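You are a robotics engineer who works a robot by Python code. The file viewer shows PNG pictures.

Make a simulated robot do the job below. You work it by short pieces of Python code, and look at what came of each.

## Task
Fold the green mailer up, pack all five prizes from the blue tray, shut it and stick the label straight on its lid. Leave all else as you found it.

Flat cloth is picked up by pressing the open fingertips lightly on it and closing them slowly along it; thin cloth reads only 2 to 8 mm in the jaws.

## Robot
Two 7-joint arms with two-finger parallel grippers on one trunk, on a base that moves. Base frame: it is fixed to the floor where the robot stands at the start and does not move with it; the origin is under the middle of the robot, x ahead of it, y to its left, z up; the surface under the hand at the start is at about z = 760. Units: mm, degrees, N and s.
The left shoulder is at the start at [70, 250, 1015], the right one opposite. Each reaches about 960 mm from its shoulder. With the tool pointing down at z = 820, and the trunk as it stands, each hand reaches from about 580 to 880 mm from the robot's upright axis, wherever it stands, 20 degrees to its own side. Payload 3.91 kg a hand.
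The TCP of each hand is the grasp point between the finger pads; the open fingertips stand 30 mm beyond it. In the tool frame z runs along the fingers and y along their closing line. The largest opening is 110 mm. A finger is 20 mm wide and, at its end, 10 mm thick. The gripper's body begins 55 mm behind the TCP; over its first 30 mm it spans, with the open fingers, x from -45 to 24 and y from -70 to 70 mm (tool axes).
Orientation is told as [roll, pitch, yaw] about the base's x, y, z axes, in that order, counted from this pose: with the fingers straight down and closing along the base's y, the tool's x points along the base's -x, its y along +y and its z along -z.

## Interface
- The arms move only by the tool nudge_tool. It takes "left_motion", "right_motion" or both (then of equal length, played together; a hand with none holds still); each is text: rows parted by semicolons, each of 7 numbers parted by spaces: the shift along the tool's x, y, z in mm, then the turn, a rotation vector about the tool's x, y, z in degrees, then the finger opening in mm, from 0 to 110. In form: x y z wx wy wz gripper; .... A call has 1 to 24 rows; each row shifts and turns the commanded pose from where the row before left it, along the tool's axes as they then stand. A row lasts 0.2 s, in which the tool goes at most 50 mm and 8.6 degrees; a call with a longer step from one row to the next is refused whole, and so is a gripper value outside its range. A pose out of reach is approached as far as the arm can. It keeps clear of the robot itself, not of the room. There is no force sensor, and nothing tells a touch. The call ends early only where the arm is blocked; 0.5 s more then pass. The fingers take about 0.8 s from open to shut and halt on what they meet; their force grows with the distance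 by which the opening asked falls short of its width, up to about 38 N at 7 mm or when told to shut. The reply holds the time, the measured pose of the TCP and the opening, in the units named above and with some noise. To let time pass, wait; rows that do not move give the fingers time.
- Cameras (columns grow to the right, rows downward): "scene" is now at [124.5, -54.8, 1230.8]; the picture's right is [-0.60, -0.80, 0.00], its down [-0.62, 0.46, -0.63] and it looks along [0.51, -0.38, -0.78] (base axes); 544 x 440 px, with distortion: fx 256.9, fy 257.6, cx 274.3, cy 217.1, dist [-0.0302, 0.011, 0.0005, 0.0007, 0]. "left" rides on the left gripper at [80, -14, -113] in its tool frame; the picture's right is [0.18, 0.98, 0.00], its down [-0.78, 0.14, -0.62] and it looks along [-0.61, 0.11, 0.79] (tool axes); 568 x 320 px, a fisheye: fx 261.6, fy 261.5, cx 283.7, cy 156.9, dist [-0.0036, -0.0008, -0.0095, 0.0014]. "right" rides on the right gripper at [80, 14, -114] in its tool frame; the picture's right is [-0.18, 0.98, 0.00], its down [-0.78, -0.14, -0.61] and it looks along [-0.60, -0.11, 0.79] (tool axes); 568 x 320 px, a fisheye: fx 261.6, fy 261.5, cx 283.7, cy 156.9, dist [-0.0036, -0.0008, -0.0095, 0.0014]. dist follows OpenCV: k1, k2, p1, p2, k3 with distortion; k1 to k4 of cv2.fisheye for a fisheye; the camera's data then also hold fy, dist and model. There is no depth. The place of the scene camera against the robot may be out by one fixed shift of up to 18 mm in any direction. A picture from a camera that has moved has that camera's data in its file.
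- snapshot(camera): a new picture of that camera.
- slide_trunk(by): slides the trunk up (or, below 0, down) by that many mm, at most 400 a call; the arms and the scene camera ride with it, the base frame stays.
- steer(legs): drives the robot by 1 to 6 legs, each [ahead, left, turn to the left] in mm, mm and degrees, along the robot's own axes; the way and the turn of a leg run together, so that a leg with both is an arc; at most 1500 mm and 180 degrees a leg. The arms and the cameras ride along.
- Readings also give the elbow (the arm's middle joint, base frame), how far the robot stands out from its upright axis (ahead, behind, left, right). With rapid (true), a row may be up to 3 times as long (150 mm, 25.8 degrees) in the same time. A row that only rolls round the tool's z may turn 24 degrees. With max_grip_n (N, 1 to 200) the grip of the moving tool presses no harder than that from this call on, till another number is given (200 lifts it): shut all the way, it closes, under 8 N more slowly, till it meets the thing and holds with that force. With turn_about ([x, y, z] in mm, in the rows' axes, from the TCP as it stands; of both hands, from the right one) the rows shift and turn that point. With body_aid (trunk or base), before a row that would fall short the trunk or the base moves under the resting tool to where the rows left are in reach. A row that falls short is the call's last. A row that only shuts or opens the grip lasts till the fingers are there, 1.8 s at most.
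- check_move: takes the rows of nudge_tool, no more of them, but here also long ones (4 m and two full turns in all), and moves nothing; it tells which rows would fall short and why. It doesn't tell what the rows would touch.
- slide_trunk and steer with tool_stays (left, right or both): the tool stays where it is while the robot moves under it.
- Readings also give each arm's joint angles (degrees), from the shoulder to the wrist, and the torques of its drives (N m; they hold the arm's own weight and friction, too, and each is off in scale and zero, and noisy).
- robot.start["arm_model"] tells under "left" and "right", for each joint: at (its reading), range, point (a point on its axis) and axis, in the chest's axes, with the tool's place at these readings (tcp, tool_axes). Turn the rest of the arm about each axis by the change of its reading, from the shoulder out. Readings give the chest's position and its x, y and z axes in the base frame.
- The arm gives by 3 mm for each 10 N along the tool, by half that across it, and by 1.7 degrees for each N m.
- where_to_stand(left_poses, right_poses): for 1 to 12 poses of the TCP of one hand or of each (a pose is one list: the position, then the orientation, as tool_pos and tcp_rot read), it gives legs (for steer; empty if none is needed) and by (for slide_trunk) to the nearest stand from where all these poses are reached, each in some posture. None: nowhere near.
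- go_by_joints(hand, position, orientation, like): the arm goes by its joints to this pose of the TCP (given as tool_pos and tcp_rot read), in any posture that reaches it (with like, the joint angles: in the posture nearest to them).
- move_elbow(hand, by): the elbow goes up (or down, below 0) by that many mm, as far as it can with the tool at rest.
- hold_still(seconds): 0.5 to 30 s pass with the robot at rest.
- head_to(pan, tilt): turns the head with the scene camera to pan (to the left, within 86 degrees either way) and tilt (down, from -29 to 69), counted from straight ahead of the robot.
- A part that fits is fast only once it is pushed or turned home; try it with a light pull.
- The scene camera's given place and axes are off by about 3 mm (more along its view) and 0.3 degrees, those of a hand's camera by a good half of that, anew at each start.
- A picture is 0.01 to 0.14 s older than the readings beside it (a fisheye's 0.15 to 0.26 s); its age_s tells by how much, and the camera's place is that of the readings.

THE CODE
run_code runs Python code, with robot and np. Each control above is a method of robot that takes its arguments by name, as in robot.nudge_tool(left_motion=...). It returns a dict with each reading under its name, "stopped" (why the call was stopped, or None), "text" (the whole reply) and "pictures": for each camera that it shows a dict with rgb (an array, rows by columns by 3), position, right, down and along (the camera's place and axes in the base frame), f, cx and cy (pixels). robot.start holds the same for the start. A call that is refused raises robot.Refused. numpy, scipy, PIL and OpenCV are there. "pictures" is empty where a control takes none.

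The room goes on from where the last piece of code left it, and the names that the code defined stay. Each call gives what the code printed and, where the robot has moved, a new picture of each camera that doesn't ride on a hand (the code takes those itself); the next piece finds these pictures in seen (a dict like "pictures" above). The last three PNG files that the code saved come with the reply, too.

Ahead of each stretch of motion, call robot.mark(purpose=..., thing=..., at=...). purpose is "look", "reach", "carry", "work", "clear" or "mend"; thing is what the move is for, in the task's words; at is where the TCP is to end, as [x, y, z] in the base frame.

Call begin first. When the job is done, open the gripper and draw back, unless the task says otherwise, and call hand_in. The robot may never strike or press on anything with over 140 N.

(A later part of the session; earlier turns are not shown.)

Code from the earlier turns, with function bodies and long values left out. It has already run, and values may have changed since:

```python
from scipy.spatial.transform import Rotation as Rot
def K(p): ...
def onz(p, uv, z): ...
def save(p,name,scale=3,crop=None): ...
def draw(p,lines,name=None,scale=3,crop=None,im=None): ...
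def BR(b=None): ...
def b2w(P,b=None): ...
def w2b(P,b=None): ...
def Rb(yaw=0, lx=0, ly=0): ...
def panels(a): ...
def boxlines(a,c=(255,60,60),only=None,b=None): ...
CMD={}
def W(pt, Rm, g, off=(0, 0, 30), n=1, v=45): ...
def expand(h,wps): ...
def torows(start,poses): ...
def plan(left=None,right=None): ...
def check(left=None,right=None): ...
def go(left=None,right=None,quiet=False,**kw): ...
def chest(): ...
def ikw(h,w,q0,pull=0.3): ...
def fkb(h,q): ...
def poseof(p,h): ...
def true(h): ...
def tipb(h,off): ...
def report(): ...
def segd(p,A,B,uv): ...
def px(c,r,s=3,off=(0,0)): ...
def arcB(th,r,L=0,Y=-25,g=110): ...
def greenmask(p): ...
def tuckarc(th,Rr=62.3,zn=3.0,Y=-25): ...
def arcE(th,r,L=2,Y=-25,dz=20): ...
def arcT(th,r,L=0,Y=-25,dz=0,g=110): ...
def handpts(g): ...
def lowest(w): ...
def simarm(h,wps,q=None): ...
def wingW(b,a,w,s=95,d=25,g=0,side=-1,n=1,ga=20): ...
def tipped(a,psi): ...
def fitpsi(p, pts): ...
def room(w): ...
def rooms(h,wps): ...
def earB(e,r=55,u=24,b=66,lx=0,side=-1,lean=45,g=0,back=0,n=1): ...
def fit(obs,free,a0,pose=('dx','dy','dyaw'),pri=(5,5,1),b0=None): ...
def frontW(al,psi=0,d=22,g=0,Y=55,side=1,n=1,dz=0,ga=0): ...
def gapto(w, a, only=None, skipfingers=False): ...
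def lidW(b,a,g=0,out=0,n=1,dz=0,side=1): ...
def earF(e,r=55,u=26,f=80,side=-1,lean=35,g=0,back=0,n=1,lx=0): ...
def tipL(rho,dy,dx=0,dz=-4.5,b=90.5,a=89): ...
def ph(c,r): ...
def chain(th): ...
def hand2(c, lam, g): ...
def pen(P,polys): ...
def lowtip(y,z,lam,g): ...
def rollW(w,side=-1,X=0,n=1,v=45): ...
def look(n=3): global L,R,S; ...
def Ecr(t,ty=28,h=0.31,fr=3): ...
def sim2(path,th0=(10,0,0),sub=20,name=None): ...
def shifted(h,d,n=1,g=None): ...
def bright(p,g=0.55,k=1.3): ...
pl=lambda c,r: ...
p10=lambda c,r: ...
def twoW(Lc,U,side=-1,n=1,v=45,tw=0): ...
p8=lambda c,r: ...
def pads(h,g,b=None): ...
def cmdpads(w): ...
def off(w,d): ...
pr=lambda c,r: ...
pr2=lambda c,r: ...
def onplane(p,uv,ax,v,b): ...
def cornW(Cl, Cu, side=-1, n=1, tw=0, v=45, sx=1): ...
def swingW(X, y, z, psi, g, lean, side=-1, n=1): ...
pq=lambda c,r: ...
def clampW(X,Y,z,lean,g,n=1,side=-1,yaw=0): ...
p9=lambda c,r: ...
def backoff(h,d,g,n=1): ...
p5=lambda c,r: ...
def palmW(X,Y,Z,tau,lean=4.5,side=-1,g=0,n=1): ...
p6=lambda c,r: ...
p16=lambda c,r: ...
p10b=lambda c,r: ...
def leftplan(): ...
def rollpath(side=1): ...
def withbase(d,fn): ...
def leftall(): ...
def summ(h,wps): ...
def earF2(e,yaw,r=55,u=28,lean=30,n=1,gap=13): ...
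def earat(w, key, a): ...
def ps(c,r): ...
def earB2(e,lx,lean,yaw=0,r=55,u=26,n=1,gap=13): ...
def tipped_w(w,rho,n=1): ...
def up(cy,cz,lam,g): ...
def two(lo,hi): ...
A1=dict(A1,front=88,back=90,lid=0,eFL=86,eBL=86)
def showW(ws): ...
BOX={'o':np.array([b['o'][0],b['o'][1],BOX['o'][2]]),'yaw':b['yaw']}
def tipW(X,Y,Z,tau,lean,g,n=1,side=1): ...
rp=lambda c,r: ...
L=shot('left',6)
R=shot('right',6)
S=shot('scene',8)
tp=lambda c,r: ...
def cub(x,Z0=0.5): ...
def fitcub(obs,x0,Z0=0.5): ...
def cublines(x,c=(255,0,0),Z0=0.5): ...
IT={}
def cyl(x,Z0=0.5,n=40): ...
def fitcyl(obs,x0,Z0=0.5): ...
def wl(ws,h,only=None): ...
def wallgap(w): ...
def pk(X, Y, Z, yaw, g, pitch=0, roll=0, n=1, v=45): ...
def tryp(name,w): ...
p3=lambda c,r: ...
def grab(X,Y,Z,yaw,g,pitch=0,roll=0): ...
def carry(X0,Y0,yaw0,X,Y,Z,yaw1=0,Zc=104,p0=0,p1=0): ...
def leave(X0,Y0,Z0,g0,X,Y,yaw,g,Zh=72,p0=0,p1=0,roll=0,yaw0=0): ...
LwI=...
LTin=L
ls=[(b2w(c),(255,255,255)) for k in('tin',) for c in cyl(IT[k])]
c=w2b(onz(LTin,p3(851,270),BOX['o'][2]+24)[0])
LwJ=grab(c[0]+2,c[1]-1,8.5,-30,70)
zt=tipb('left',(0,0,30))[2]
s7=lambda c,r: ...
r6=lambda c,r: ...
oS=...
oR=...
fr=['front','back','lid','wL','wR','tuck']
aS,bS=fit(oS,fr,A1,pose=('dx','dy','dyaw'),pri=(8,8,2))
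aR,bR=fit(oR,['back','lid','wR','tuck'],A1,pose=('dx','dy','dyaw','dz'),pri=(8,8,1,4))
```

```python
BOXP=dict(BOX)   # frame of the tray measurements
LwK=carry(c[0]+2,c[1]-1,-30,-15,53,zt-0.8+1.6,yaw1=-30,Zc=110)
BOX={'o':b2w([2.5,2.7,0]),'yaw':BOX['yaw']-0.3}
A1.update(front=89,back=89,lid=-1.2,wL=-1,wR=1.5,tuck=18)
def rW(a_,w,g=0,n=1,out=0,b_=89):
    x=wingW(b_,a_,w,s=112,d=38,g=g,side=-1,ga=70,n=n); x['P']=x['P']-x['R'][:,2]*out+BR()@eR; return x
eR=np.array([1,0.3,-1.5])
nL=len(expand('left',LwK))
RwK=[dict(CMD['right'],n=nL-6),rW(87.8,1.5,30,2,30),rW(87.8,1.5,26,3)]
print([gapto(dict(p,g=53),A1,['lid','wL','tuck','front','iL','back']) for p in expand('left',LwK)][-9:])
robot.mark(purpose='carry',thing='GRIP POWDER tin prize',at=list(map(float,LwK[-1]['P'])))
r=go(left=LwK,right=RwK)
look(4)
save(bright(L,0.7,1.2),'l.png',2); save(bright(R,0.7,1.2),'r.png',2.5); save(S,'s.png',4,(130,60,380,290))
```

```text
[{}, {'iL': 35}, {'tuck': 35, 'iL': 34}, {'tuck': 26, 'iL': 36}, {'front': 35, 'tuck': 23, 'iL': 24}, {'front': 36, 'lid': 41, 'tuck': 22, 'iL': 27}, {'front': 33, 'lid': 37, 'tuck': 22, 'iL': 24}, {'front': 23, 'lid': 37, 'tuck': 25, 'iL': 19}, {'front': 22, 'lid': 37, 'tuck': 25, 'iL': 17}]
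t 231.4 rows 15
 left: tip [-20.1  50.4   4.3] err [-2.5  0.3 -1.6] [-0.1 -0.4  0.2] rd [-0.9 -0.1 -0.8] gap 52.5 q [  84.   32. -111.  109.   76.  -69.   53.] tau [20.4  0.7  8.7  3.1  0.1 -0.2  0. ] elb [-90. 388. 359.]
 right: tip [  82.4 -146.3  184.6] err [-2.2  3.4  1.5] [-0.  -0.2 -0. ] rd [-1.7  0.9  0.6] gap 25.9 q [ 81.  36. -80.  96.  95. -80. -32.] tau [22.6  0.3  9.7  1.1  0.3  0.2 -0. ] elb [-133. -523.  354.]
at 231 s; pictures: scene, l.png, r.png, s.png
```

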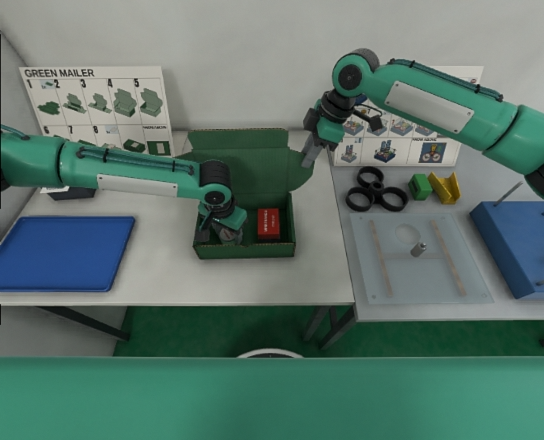

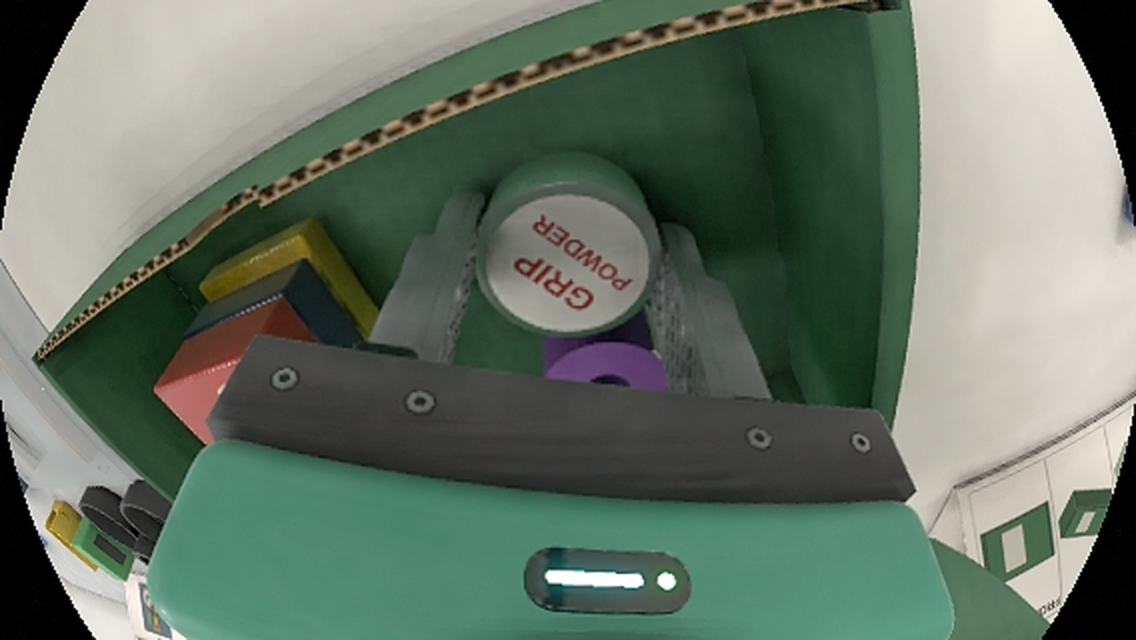

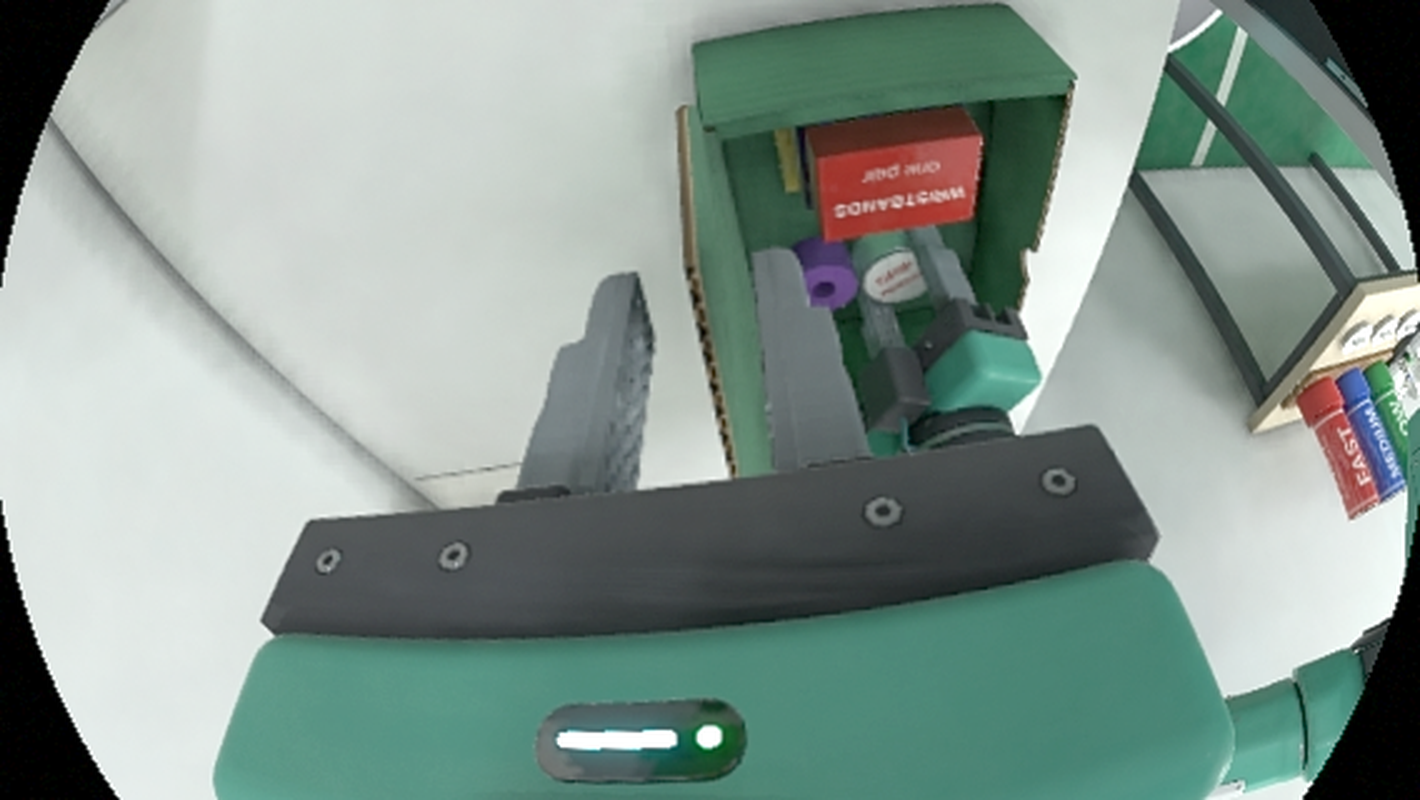

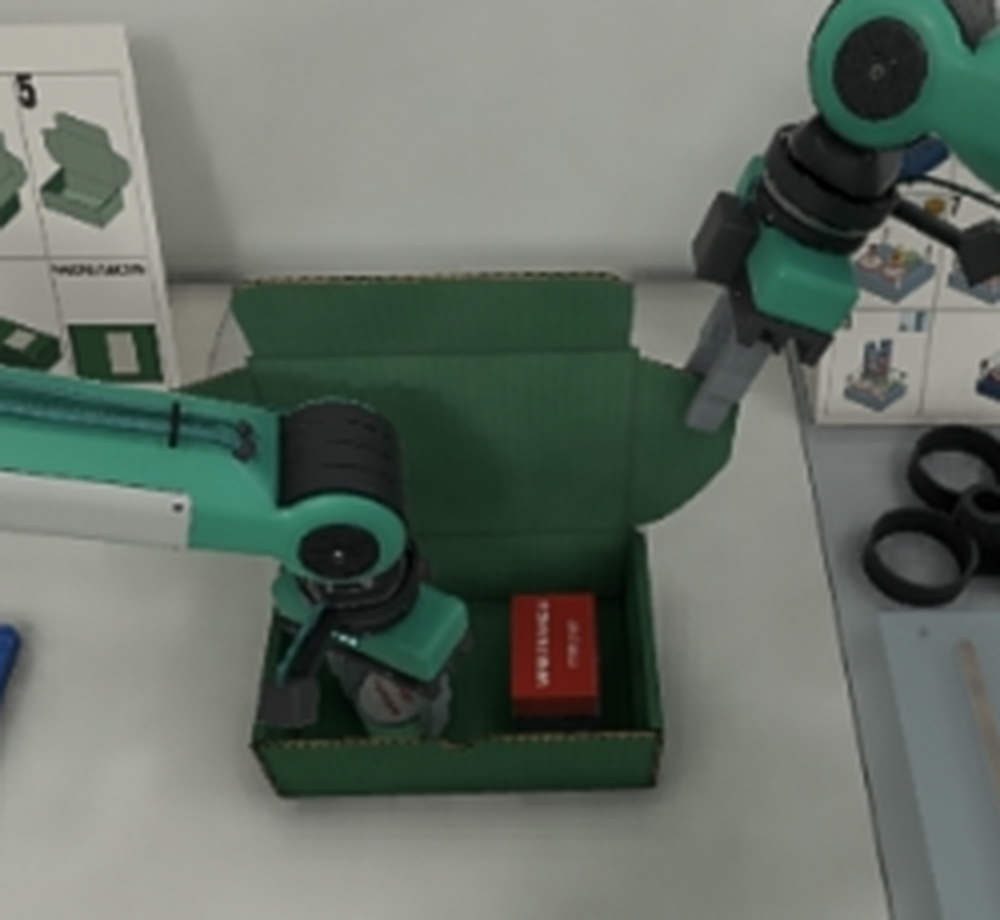

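```python
def lidframe(a_,b_=89):
    b_,a_=np.radians([b_,a_]); H=np.array([79+73.5*np.cos(b_),0,73.5*np.sin(b_)-0.8])
    return H,np.array([np.cos(a_),0,np.sin(a_)]),np.array([-np.sin(a_),0,np.cos(a_)])
eLw=np.array([2.5,0,0.5])
def lW(a_,w,clear=0,s=98,d=42,lx=16,ly=22,n=1,yaw=-90):
    H,es,nn=lidframe(a_); w=np.radians(w); Y=np.array([0,1.,0]); o=Y*np.cos(w)+nn*np.sin(w); out=Y*np.sin(w)-nn*np.cos(w)
    Rm=Rb(yaw,lx,ly); sup=max(-(Rm@[x,y,0])@out for x in(-10,10) for y in(-10,10))
    return W(H+s*es+112*Y+d*o+out*(1.1+sup+clear)+eLw,Rm,0,n=n)
LwM=[pk(-17.5,50.5,6,-30,64),pk(-17.5,51,44,-32,64),pk(-14,58,94,-38,56),W([0,140,128],Rb(-58,3,6),30),W([45,212,160],Rb(-76,10,16),5),W([104,205,174],Rb(-88,15,21),0),lW(87.8,-1,12)]
summ('left',LwM); check(LwM); rooms('left',LwM)
print([gapto(p,A1,['lid','wL','tuck','iL','front']) for p in expand('left',LwM)])
ws=[0,15,30,45,60,75,88,96]
Lf=[lW(87.8,w) for w in ws]; Rf=[rW(87.8,w) for w in ws]
for w,l_,r_ in zip(ws,Lf,Rf):
    a_=dict(A1,wL=w,wR=w); print(w,gapto(l_,a_,['lid','wL','tuck'],True),gapto(l_,a_,['lid','wL','tuck']),gapto(r_,a_,['lid','tuck']))
As=[95,103,111,119,127,134,140]
Ld=[lW(x_,97,lx=16-(x_-88)*0.2) for x_ in As]; Rd=[rW(x_,94) for x_ in As]
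for x_,l_,r_ in zip(As,Ld,Rd):
    a_=dict(A1,wL=96,wR=94,lid=x_-89); print(x_,gapto(l_,a_,['lid','wL','tuck','oL']),gapto(r_,a_,['lid','tuck','oR','front']),round(lowest(r_)),round(np.linalg.norm((l_['P']+handpts(0)@l_['R'].T)[::3,None]-(r_['P']+handpts(0)@r_['R'].T)[None,::3],axis=2).min()))
summ('left',LwM+Lf+Ld); summ('right',Rf+Rd); check(right=Rf+Rd)
```

```text
elbow Y 335.0 463.0 err 0.0 q min [  85.   32. -111.   81.   77.  -85.  -57.] max [ 95.  56. -96. 114. 118. -69.  52.] step [ 3.  5.  2.  9.  6.  3. 15.]
14 rows: every row is in reach
left 14 rows, least clearance {'table': 8, 'wall': 234, 'poster': 276, 'own': 165}
[{'front': 22, 'lid': 37, 'tuck': 25, 'iL': 17}, {'front': 29, 'lid': 37, 'tuck': 22, 'iL': 20}, {'front': 33, 'lid': 41, 'tuck': 20, 'iL': 23}, {'front': 41, 'lid': 41, 'tuck': 18, 'iL': 30}, {'lid': 32, 'tuck': 9, 'wL': 32, 'iL': 30}, {'lid': 36, 'tuck': 18, 'wL': 24, 'iL': 42}, {'lid': 41, 'tuck': 32, 'wL': 17}, {'wL': 19}, {'wL': 32}, {'wL': 38}, {'wL': 24}, {'wL': 22}, {'wL': 12}, {'lid': 37, 'wL': 16}]
0 {} {'lid': 34, 'wL': 4} {'lid': 28, 'tuck': 43}
15 {} {'lid': 35, 'wL': 4} {'lid': 28, 'tuck': 38}
30 {} {'lid': 33, 'wL': 3} {'lid': 28, 'tuck': 32}
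45 {} {'lid': 30, 'wL': 3} {'lid': 28, 'tuck': 27}
60 {'tuck': 37} {'lid': 28, 'tuck': 37, 'wL': 2} {'lid': 28, 'tuck': 22}
75 {'lid': 38, 'tuck': 26, 'wL': 43} {'lid': 25, 'tuck': 26, 'wL': 2} {'lid': 27, 'tuck': 18}
88 {'lid': 31, 'tuck': 17, 'wL': 37} {'lid': 21, 'tuck': 17, 'wL': 1} {'lid': 28, 'tuck': 13}
96 {'lid': 28, 'tuck': 12, 'wL': 34} {'lid': 20, 'tuck': 12, 'wL': 1} {'lid': 26, 'tuck': 10}
95 {'lid': 17, 'tuck': 12, 'wL': 0} {'lid': 27, 'tuck': 11} 175 167
103 {'lid': 15, 'tuck': 14, 'wL': 0} {'lid': 27, 'tuck': 11} 166 170
111 {'lid': 13, 'tuck': 19, 'wL': 0} {'lid': 28, 'tuck': 11} 155 175
119 {'lid': 12, 'tuck': 23, 'wL': 0} {'lid': 28, 'tuck': 12} 143 175
127 {'lid': 12, 'tuck': 24, 'wL': 0} {'lid': 28, 'tuck': 12} 119 175
134 {'lid': 12, 'tuck': 25, 'wL': 0, 'oL': 36} {'lid': 29, 'tuck': 12, 'oR': 43} 87 175
140 {'lid': 12, 'tuck': 25, 'wL': 0, 'oL': 26} {'lid': 29, 'tuck': 13, 'oR': 32} 58 176
  elbow Y 335.0 463.0 err 0.0 q min [  85.   32. -111.   81.   77.  -85.  -57.] max [ 95.  56. -96. 114. 118. -62.  52.] step [ 3.  5.  2.  9.  6.  3. 15.]
  elbow Y -588.0 -438.0 err 0.1 q min [  81.   14. -129.   94.    4. -109.  -34.] max [ 92.  38. -80. 132.  96. -76. 132.] step [ 4.  4.  8.  7. 11.  6. 10.]
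21 rows: every row is in reach
at 231 s; pictures: scene
```

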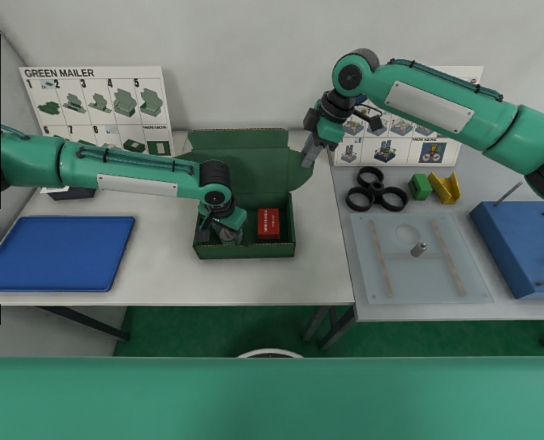

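```python
LwM=[pk(-17.5,50.5,6,-30,64),pk(-18,51,44,-32,64),pk(-20,58,94,-37,56),W([-16,140,128],Rb(-56,0,6),30),W([40,218,160],Rb(-76,9,16),5),W([108,210,174],Rb(-88,15,21),0),lW(87.8,-1,12)]
print([gapto(p,A1,['lid','wL','tuck','iL','front']) for p in expand('left',LwM)])
robot.mark(purpose='clear',thing='GRIP POWDER tin prize',at=list(map(float,LwM[1]['P'])))
r=go(left=LwM[:1],quiet=True)
robot.mark(purpose='reach',thing='wings of the mailer lid',at=list(map(float,LwM[-1]['P'])))
r=go(left=LwM[1:],right=[rW(87.8,1.5,26,4),rW(87.8,1.5,0,5)],max_grip_n=12)
look(5); LWing=L
save(bright(L,0.75,1.15),'l.png',2.5); save(bright(R,0.7,1.2),'r.png',2.5); save(S,'s.png',4,(80,30,400,310))
```

```text
[{'front': 22, 'lid': 37, 'tuck': 25, 'iL': 17}, {'front': 29, 'lid': 38, 'tuck': 22, 'iL': 20}, {'front': 30, 'lid': 44, 'tuck': 24, 'iL': 23}, {'front': 37, 'tuck': 24, 'iL': 30}, {'lid': 44, 'tuck': 21, 'wL': 44, 'iL': 31}, {'tuck': 29, 'wL': 40, 'iL': 43}, {'wL': 38}, {'wL': 27}, {'wL': 42}, {}, {'wL': 29}, {'wL': 28}, {'wL': 14}, {'lid': 37, 'wL': 16}]
t 235.8 rows 13
 left: tip [104.1 152.7 168.8] err [-6.1 -1.  -1.4] [-0.  -0.4 -0.4] rd [-4.4 -0.8 -0.1] gap 13.7 q [ 91.  44. -97.  83. 118. -83. -56.] tau [23.  -1.2 10.8  1.3  0.6  0.3  0.2] elb [-131.  456.  401.]
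 right: tip [  83.5 -148.2  184.5] err [-1.1  1.5  1.4] [0.  0.1 0. ] rd [-1.9 -1.1  0. ] gap 2.3 q [ 82.  36. -80.  95.  96. -80. -32.] tau [20.9 -1.2  9.2  1.5  0.7  0.7  0. ] elb [-132. -524.  351.]
at 236 s; pictures: scene, l.png, r.png, s.png
```

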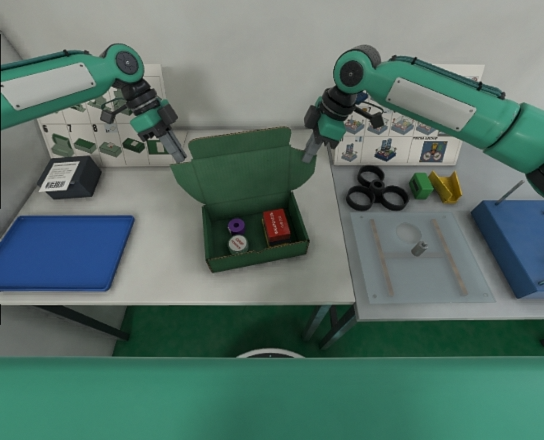

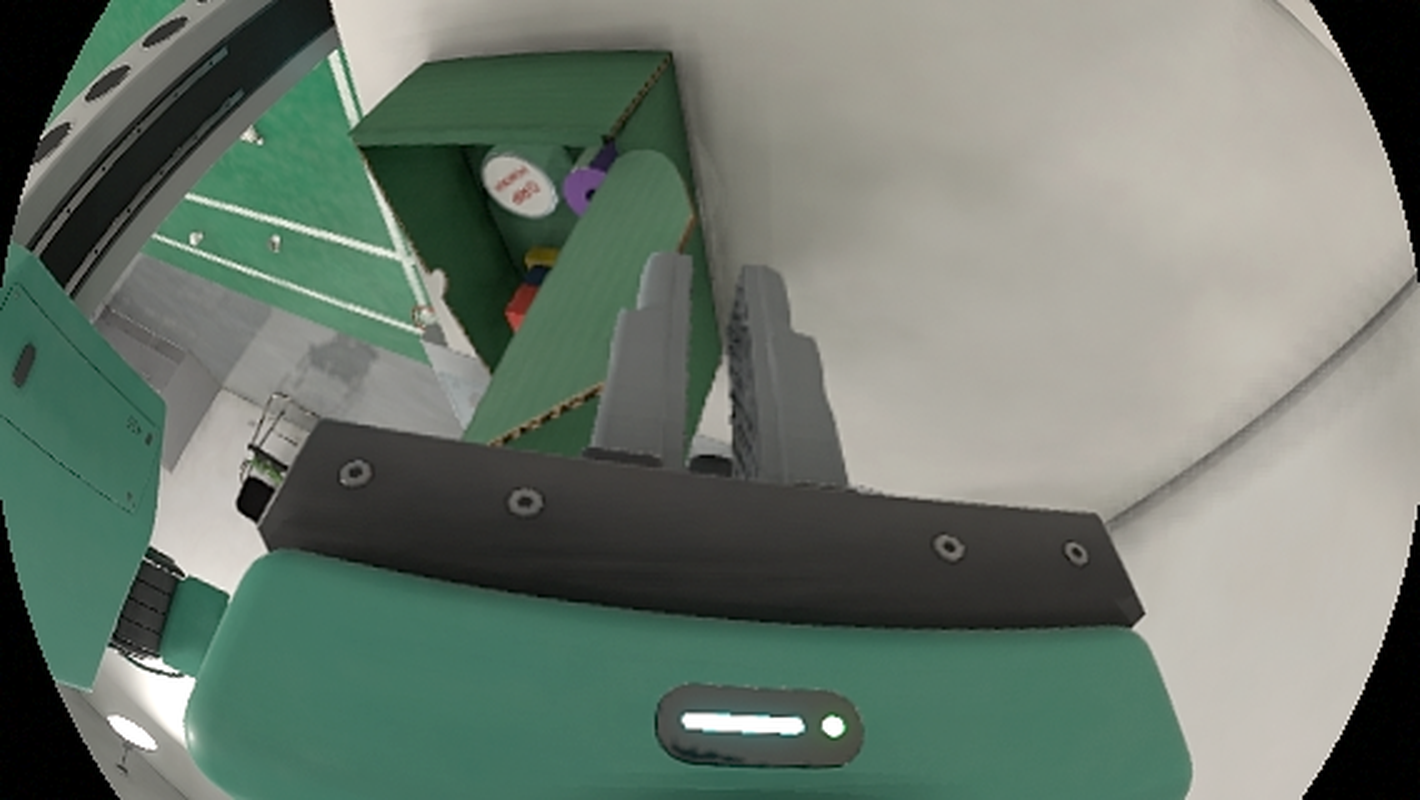

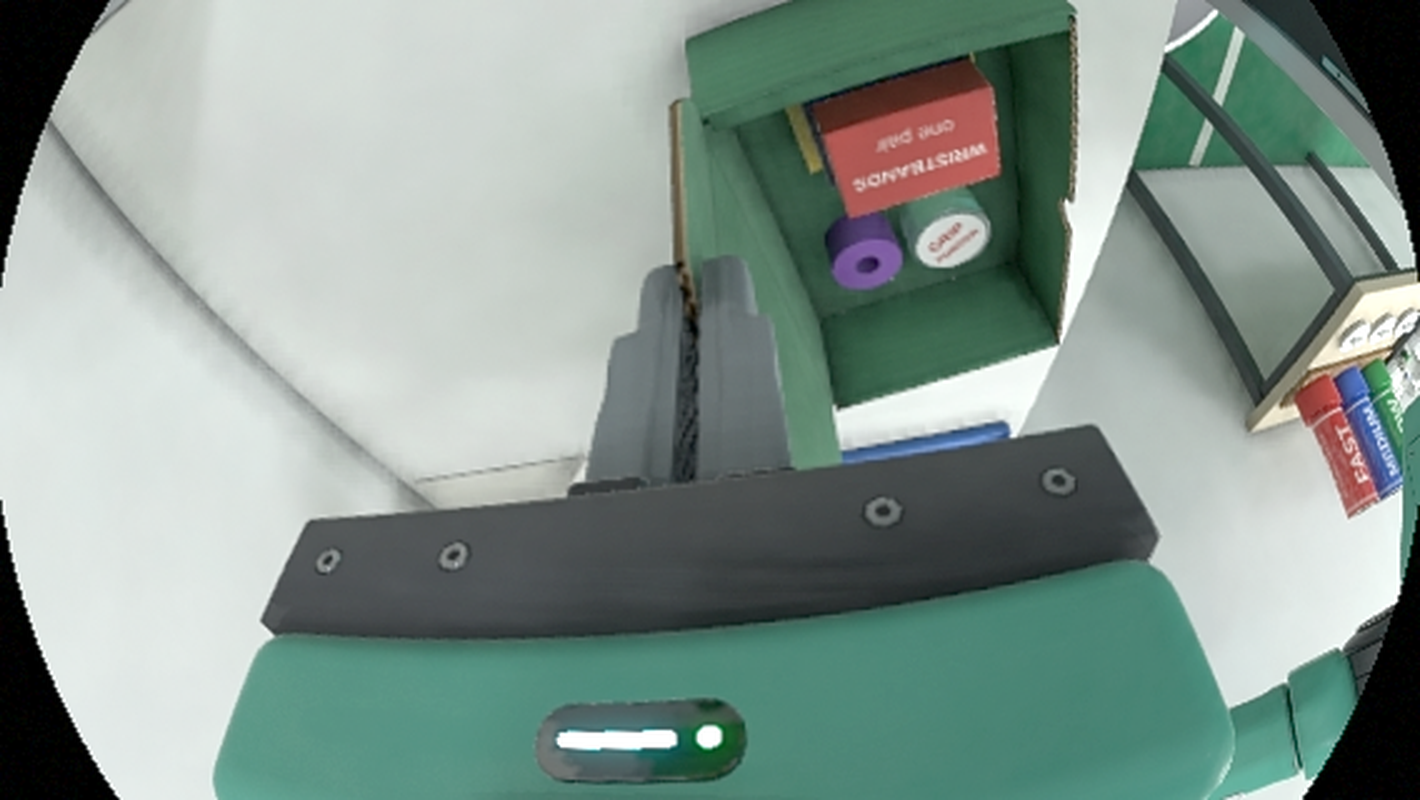

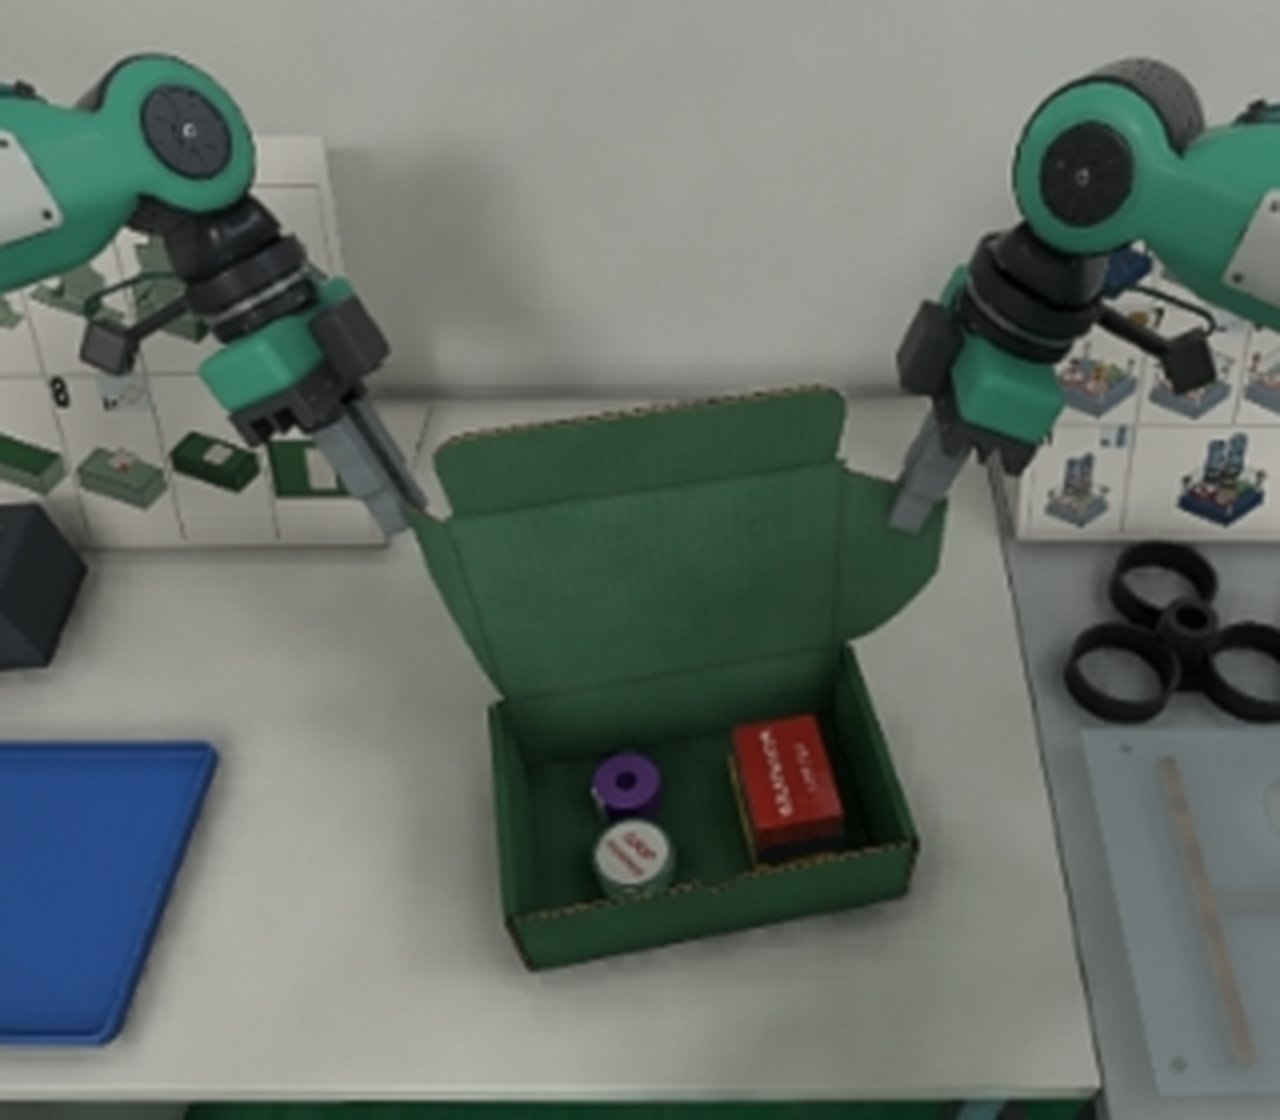

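```python
oS=[(S,'oL',3,ps(507,920)),(S,'oR',3,ps(918,840)),(S,'oL',0,ps(531,968)),(S,'oR',0,ps(908,893)),(S,'lid',2,ps(447,522)),(S,'lid',1,ps(845,458)),(S,'lid',3,ps(505,700)),(S,'lid',0,ps(838,648)),(S,'oL',2,ps(490,706)),
(S,'wR',4,ps(938,570)),(S,'tuck',(3,4),ps(640,410))]
oL=[(L,'oL',1,ph(671,52)),(L,'oL',0,ph(428,63)),(L,'oL',3,ph(351,133)),(L,'wL',4,ph(693,215)),(L,'wL',(5,6),ph(500,440)),(L,'wL',(5,6),ph(595,389)),(L,'wL',(4,5),ph(682,250))]
oR=[(R,'oR',1,ph(686,42)),(R,'oR',3,ph(1076,10)),(R,'oL',3,ph(1058,343)),(R,'wR',4,ph(675,104))]
b9={'o':b2w([-20,-12,0]),'yaw':BOX['yaw']+9}
aS,bS=fit(oS,['back','lid','wR','tuck'],dict(A1,wR=-8),pose=('dx','dy','dyaw'),pri=(20,20,5),b0=b9)
aL,bL=fit(oL,['wL','lid'],dict(aS,wL=-45),pose=('dx','dy','dyaw','dz'),pri=(5,5,0.7,2),b0=bS)
aR,bR=fit(oR,['wR','lid'],aS,pose=('dx','dy','dyaw','dz'),pri=(5,5,0.7,2),b0=bS)
print(bS,w2b(bS['o']),bS['yaw']-BOX['yaw'])
print('wL',panels(aL)['wL'].round(0))
P_,R_=true('left'); g=13.7
for s_ in(-1,1): print([w2b(P_+R_@[x,s_*(g/2+t),z],bL).round(0) for z in(30,0) for x in(-10,10) for t in (0,10)])
draw(bright(S,0.8,1.15),boxlines(dict(aS,wL=aL['wL']),b=bS),'a.png',5,(160,105,330,280)); draw(bright(L,0.75,1.15),boxlines(aL,b=bL,only=['wL','lid','oL','back','tuck']),'b.png',6,(130,0,350,200))
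```

```text
{'back': 90.8, 'lid': -3.2, 'wR': 9.6, 'tuck': 16.3, 'dx': -1.9, 'dy': -9.7, 'dyaw': 1.7} res [-0.1  0.1  0.4 -0.3  0.3  0.6 -0.7  0.3 -0.  -0.7  0.3  0.6  0.5  0.6 -0.8 -0.4 -0.3 -0.6  0.3 -0.1  0. ]
{'wL': -64.2, 'lid': -5.2, 'dx': -1.9, 'dy': 2.7, 'dyaw': 0.0, 'dz': -1.9} res [ 0.9  0.2 -0.7  0.3 -0.6  0.4  0.5 -0.1 -0.3  0.3 -0.5]
{'wR': 11.3, 'lid': -5.9, 'dx': -1.2, 'dy': 3.1, 'dyaw': -0.1, 'dz': 0.5} res [ 0.1 -0.6 -0.6  0.2  0.5  0.3 -0.  -0. ]
{'o': array([ 407.52, -388.36,  762.84]), 'yaw': np.float64(8.362089404292206)} [-20.35 -21.88   0.  ] 10.694084940424865
wL [[ 78. 112.  77.]
 [ 87. 116.  77.]
 [105. 125.  87.]
 [124. 133. 108.]
 [141. 140. 136.]
 [145. 140. 193.]
 [ 89. 112. 221.]]
[array([149., 139., 175.]), array([140., 142., 178.]), array([153., 158., 168.]), array([143., 160., 170.]), array([159., 148., 202.]), array([150., 151., 205.]), array([162., 167., 195.]), array([153., 169., 197.])]
[array([162., 135., 172.]), array([171., 133., 170.]), array([165., 154., 164.]), array([174., 151., 162.]), array([172., 145., 199.]), array([181., 142., 196.]), array([175., 163., 191.]), array([184., 160., 189.])]
at 236 s; pictures: a.png, b.png
```

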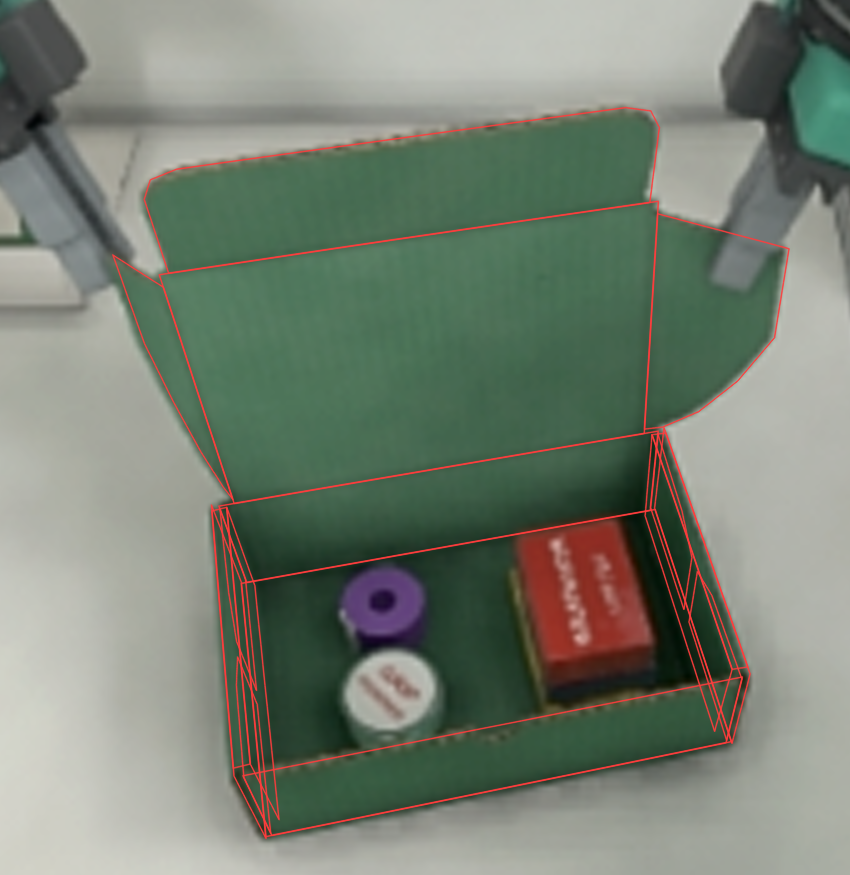

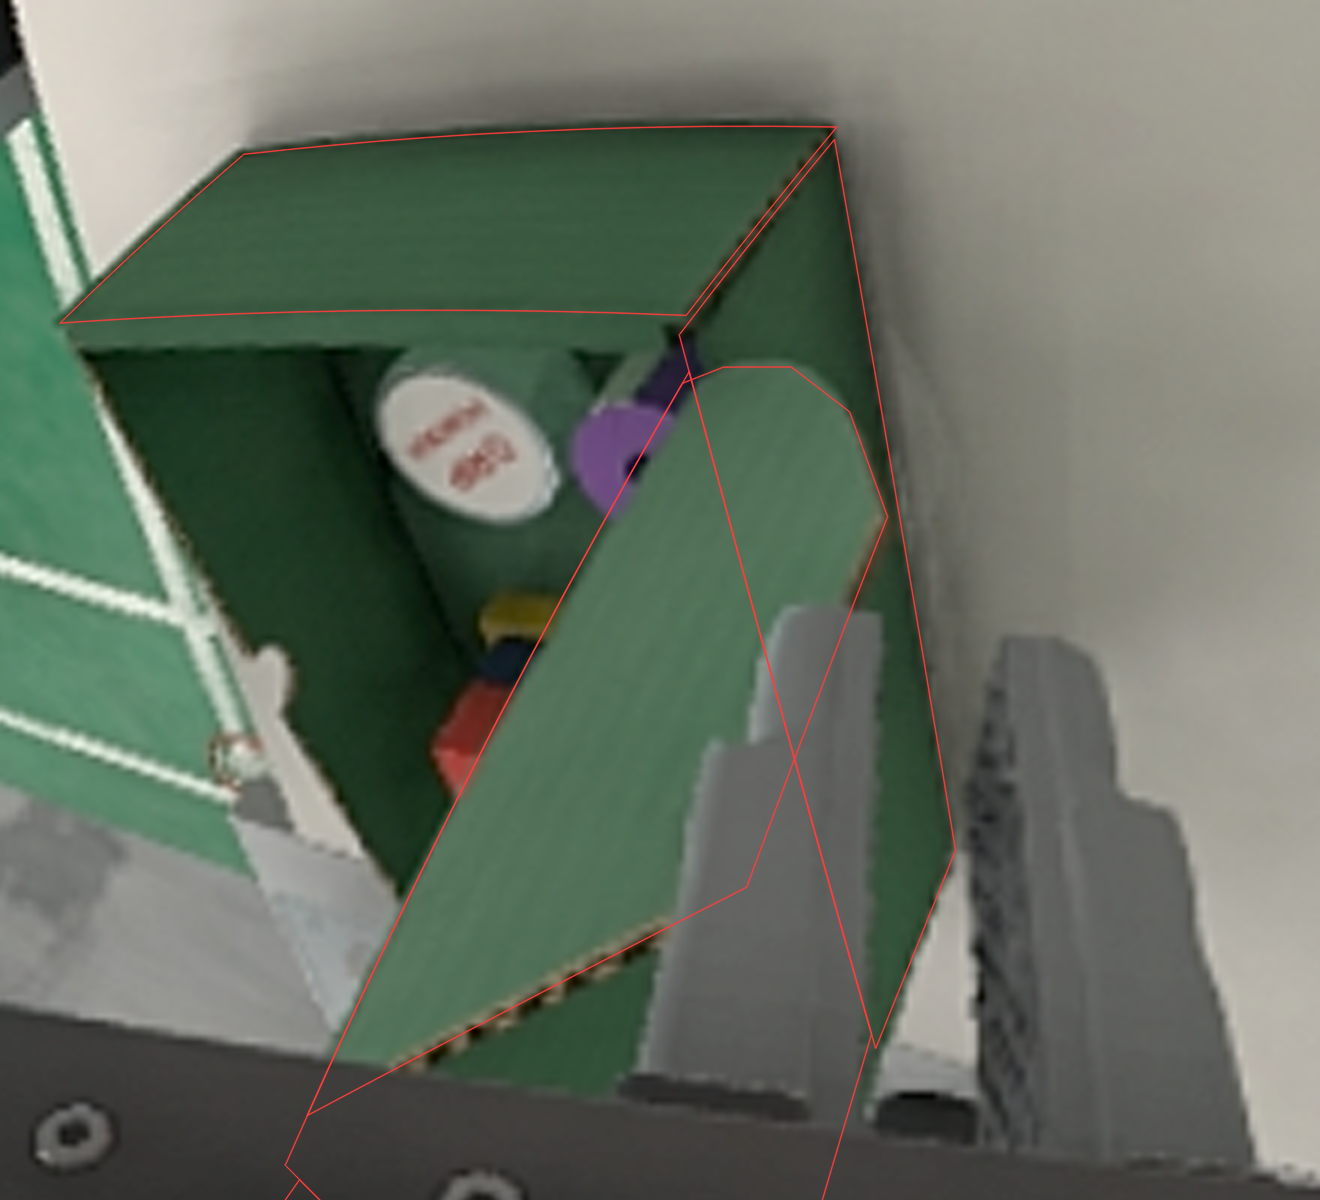

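```python
BOX0=dict(BOX); BOX=dict(bS); A1.update(back=90,lid=-3,tuck=17,wR=10)
eLw=np.array([3,0.5,0.5])
def lP(a_,w,g=0,n=1,out=0,b_=90):
    x=wingW(b_,a_,w,s=112,d=38,g=g,side=1,ga=70,n=n); x['P']=x['P']-x['R'][:,2]*out+BR()@eLw; return x
c_=CMD['left']; hov=lP(87,-28,40,out=48)
from scipy.spatial.transform import Slerp
def blend(w0,w1,t): return Slerp([0,1],Rot.from_matrix([w0['R'],w1['R']]))(t).as_matrix()
tip0=w2b(c_['P']+c_['R']@[0,0,30]); print(tip0)
LwN=[W(tip0+[3,16,10],BR().T@blend(c_,hov,0.1),14),W(tip0+[-4,26,44],BR().T@blend(c_,hov,0.5),24),hov]
showW(LwN); summ('left',LwN); check(LwN)
for w_ in(-15,-30,-45): print([gapto(p,dict(A1,wL=w_),['lid','wL','tuck']) for p in expand('left',LwN)])
robot.mark(purpose='mend',thing='left wing of the mailer lid',at=list(map(float,hov['P'])))
r=go(left=LwN)
look(5)
save(bright(L,0.75,1.15),'l.png',2.5); save(bright(R,0.7,1.2),'r.png',2.5); save(S,'s.png',4,(80,30,400,310))
```

```text
[160.74 148.22 170.21]
 tip [163.7 164.2 180.2] z [-0.33 -0.3  -0.9 ] x [ 0.2   0.91 -0.38] g 14.0 n 1
 tip [156.7 174.2 214.2] z [-0.27 -0.3  -0.91] x [ 0.3   0.88 -0.38] g 24.0 n 1
 tip [115.7 160.5 228.8] z [-0.21 -0.3  -0.93] x [ 0.42  0.83 -0.36] g 40.0 n 1
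  elbow Y 408.0 439.0 err 0.0 q min [ 92.  44. -96.  81. 114. -86. -61.] max [ 97.  51. -94.  97. 119. -82. -58.] step [3. 3. 1. 6. 2. 2. 3.]
4 rows: every row is in reach
[{}, {'wL': 40}, {'wL': 29}, {'wL': 29}]
[{'wL': 30}, {'wL': 31}, {'wL': 28}, {'wL': 34}]
[{'wL': 16}, {'wL': 30}, {'wL': 32}, {'wL': 29}]
t 238.2 rows 4
 left: tip [111.7 162.5 227.6] err [-4.1  1.9 -1.1] [ 0.1 -0.1 -0.1] rd [-3.1  0.4  0.3] gap 39.7 q [ 96.  52. -93.  99. 113. -82. -59.] tau [20.8 -1.7 10.4  0.6  0.5  0.1  0. ] elb [-54. 537. 426.]
 right: tip [  78.6 -142.   184.1] err [-0.7  2.9  1. ] [0.2 0.1 0.1] rd [-2.1  1.3 -0.1] gap 2.3 q [ 81.  36. -80.  95.  96. -80. -32.] tau [21.2  0.5  8.9  1.2  0.3  0.2  0. ] elb [-205. -470.  350.]
at 238 s; pictures: scene, l.png, r.png, s.png
```

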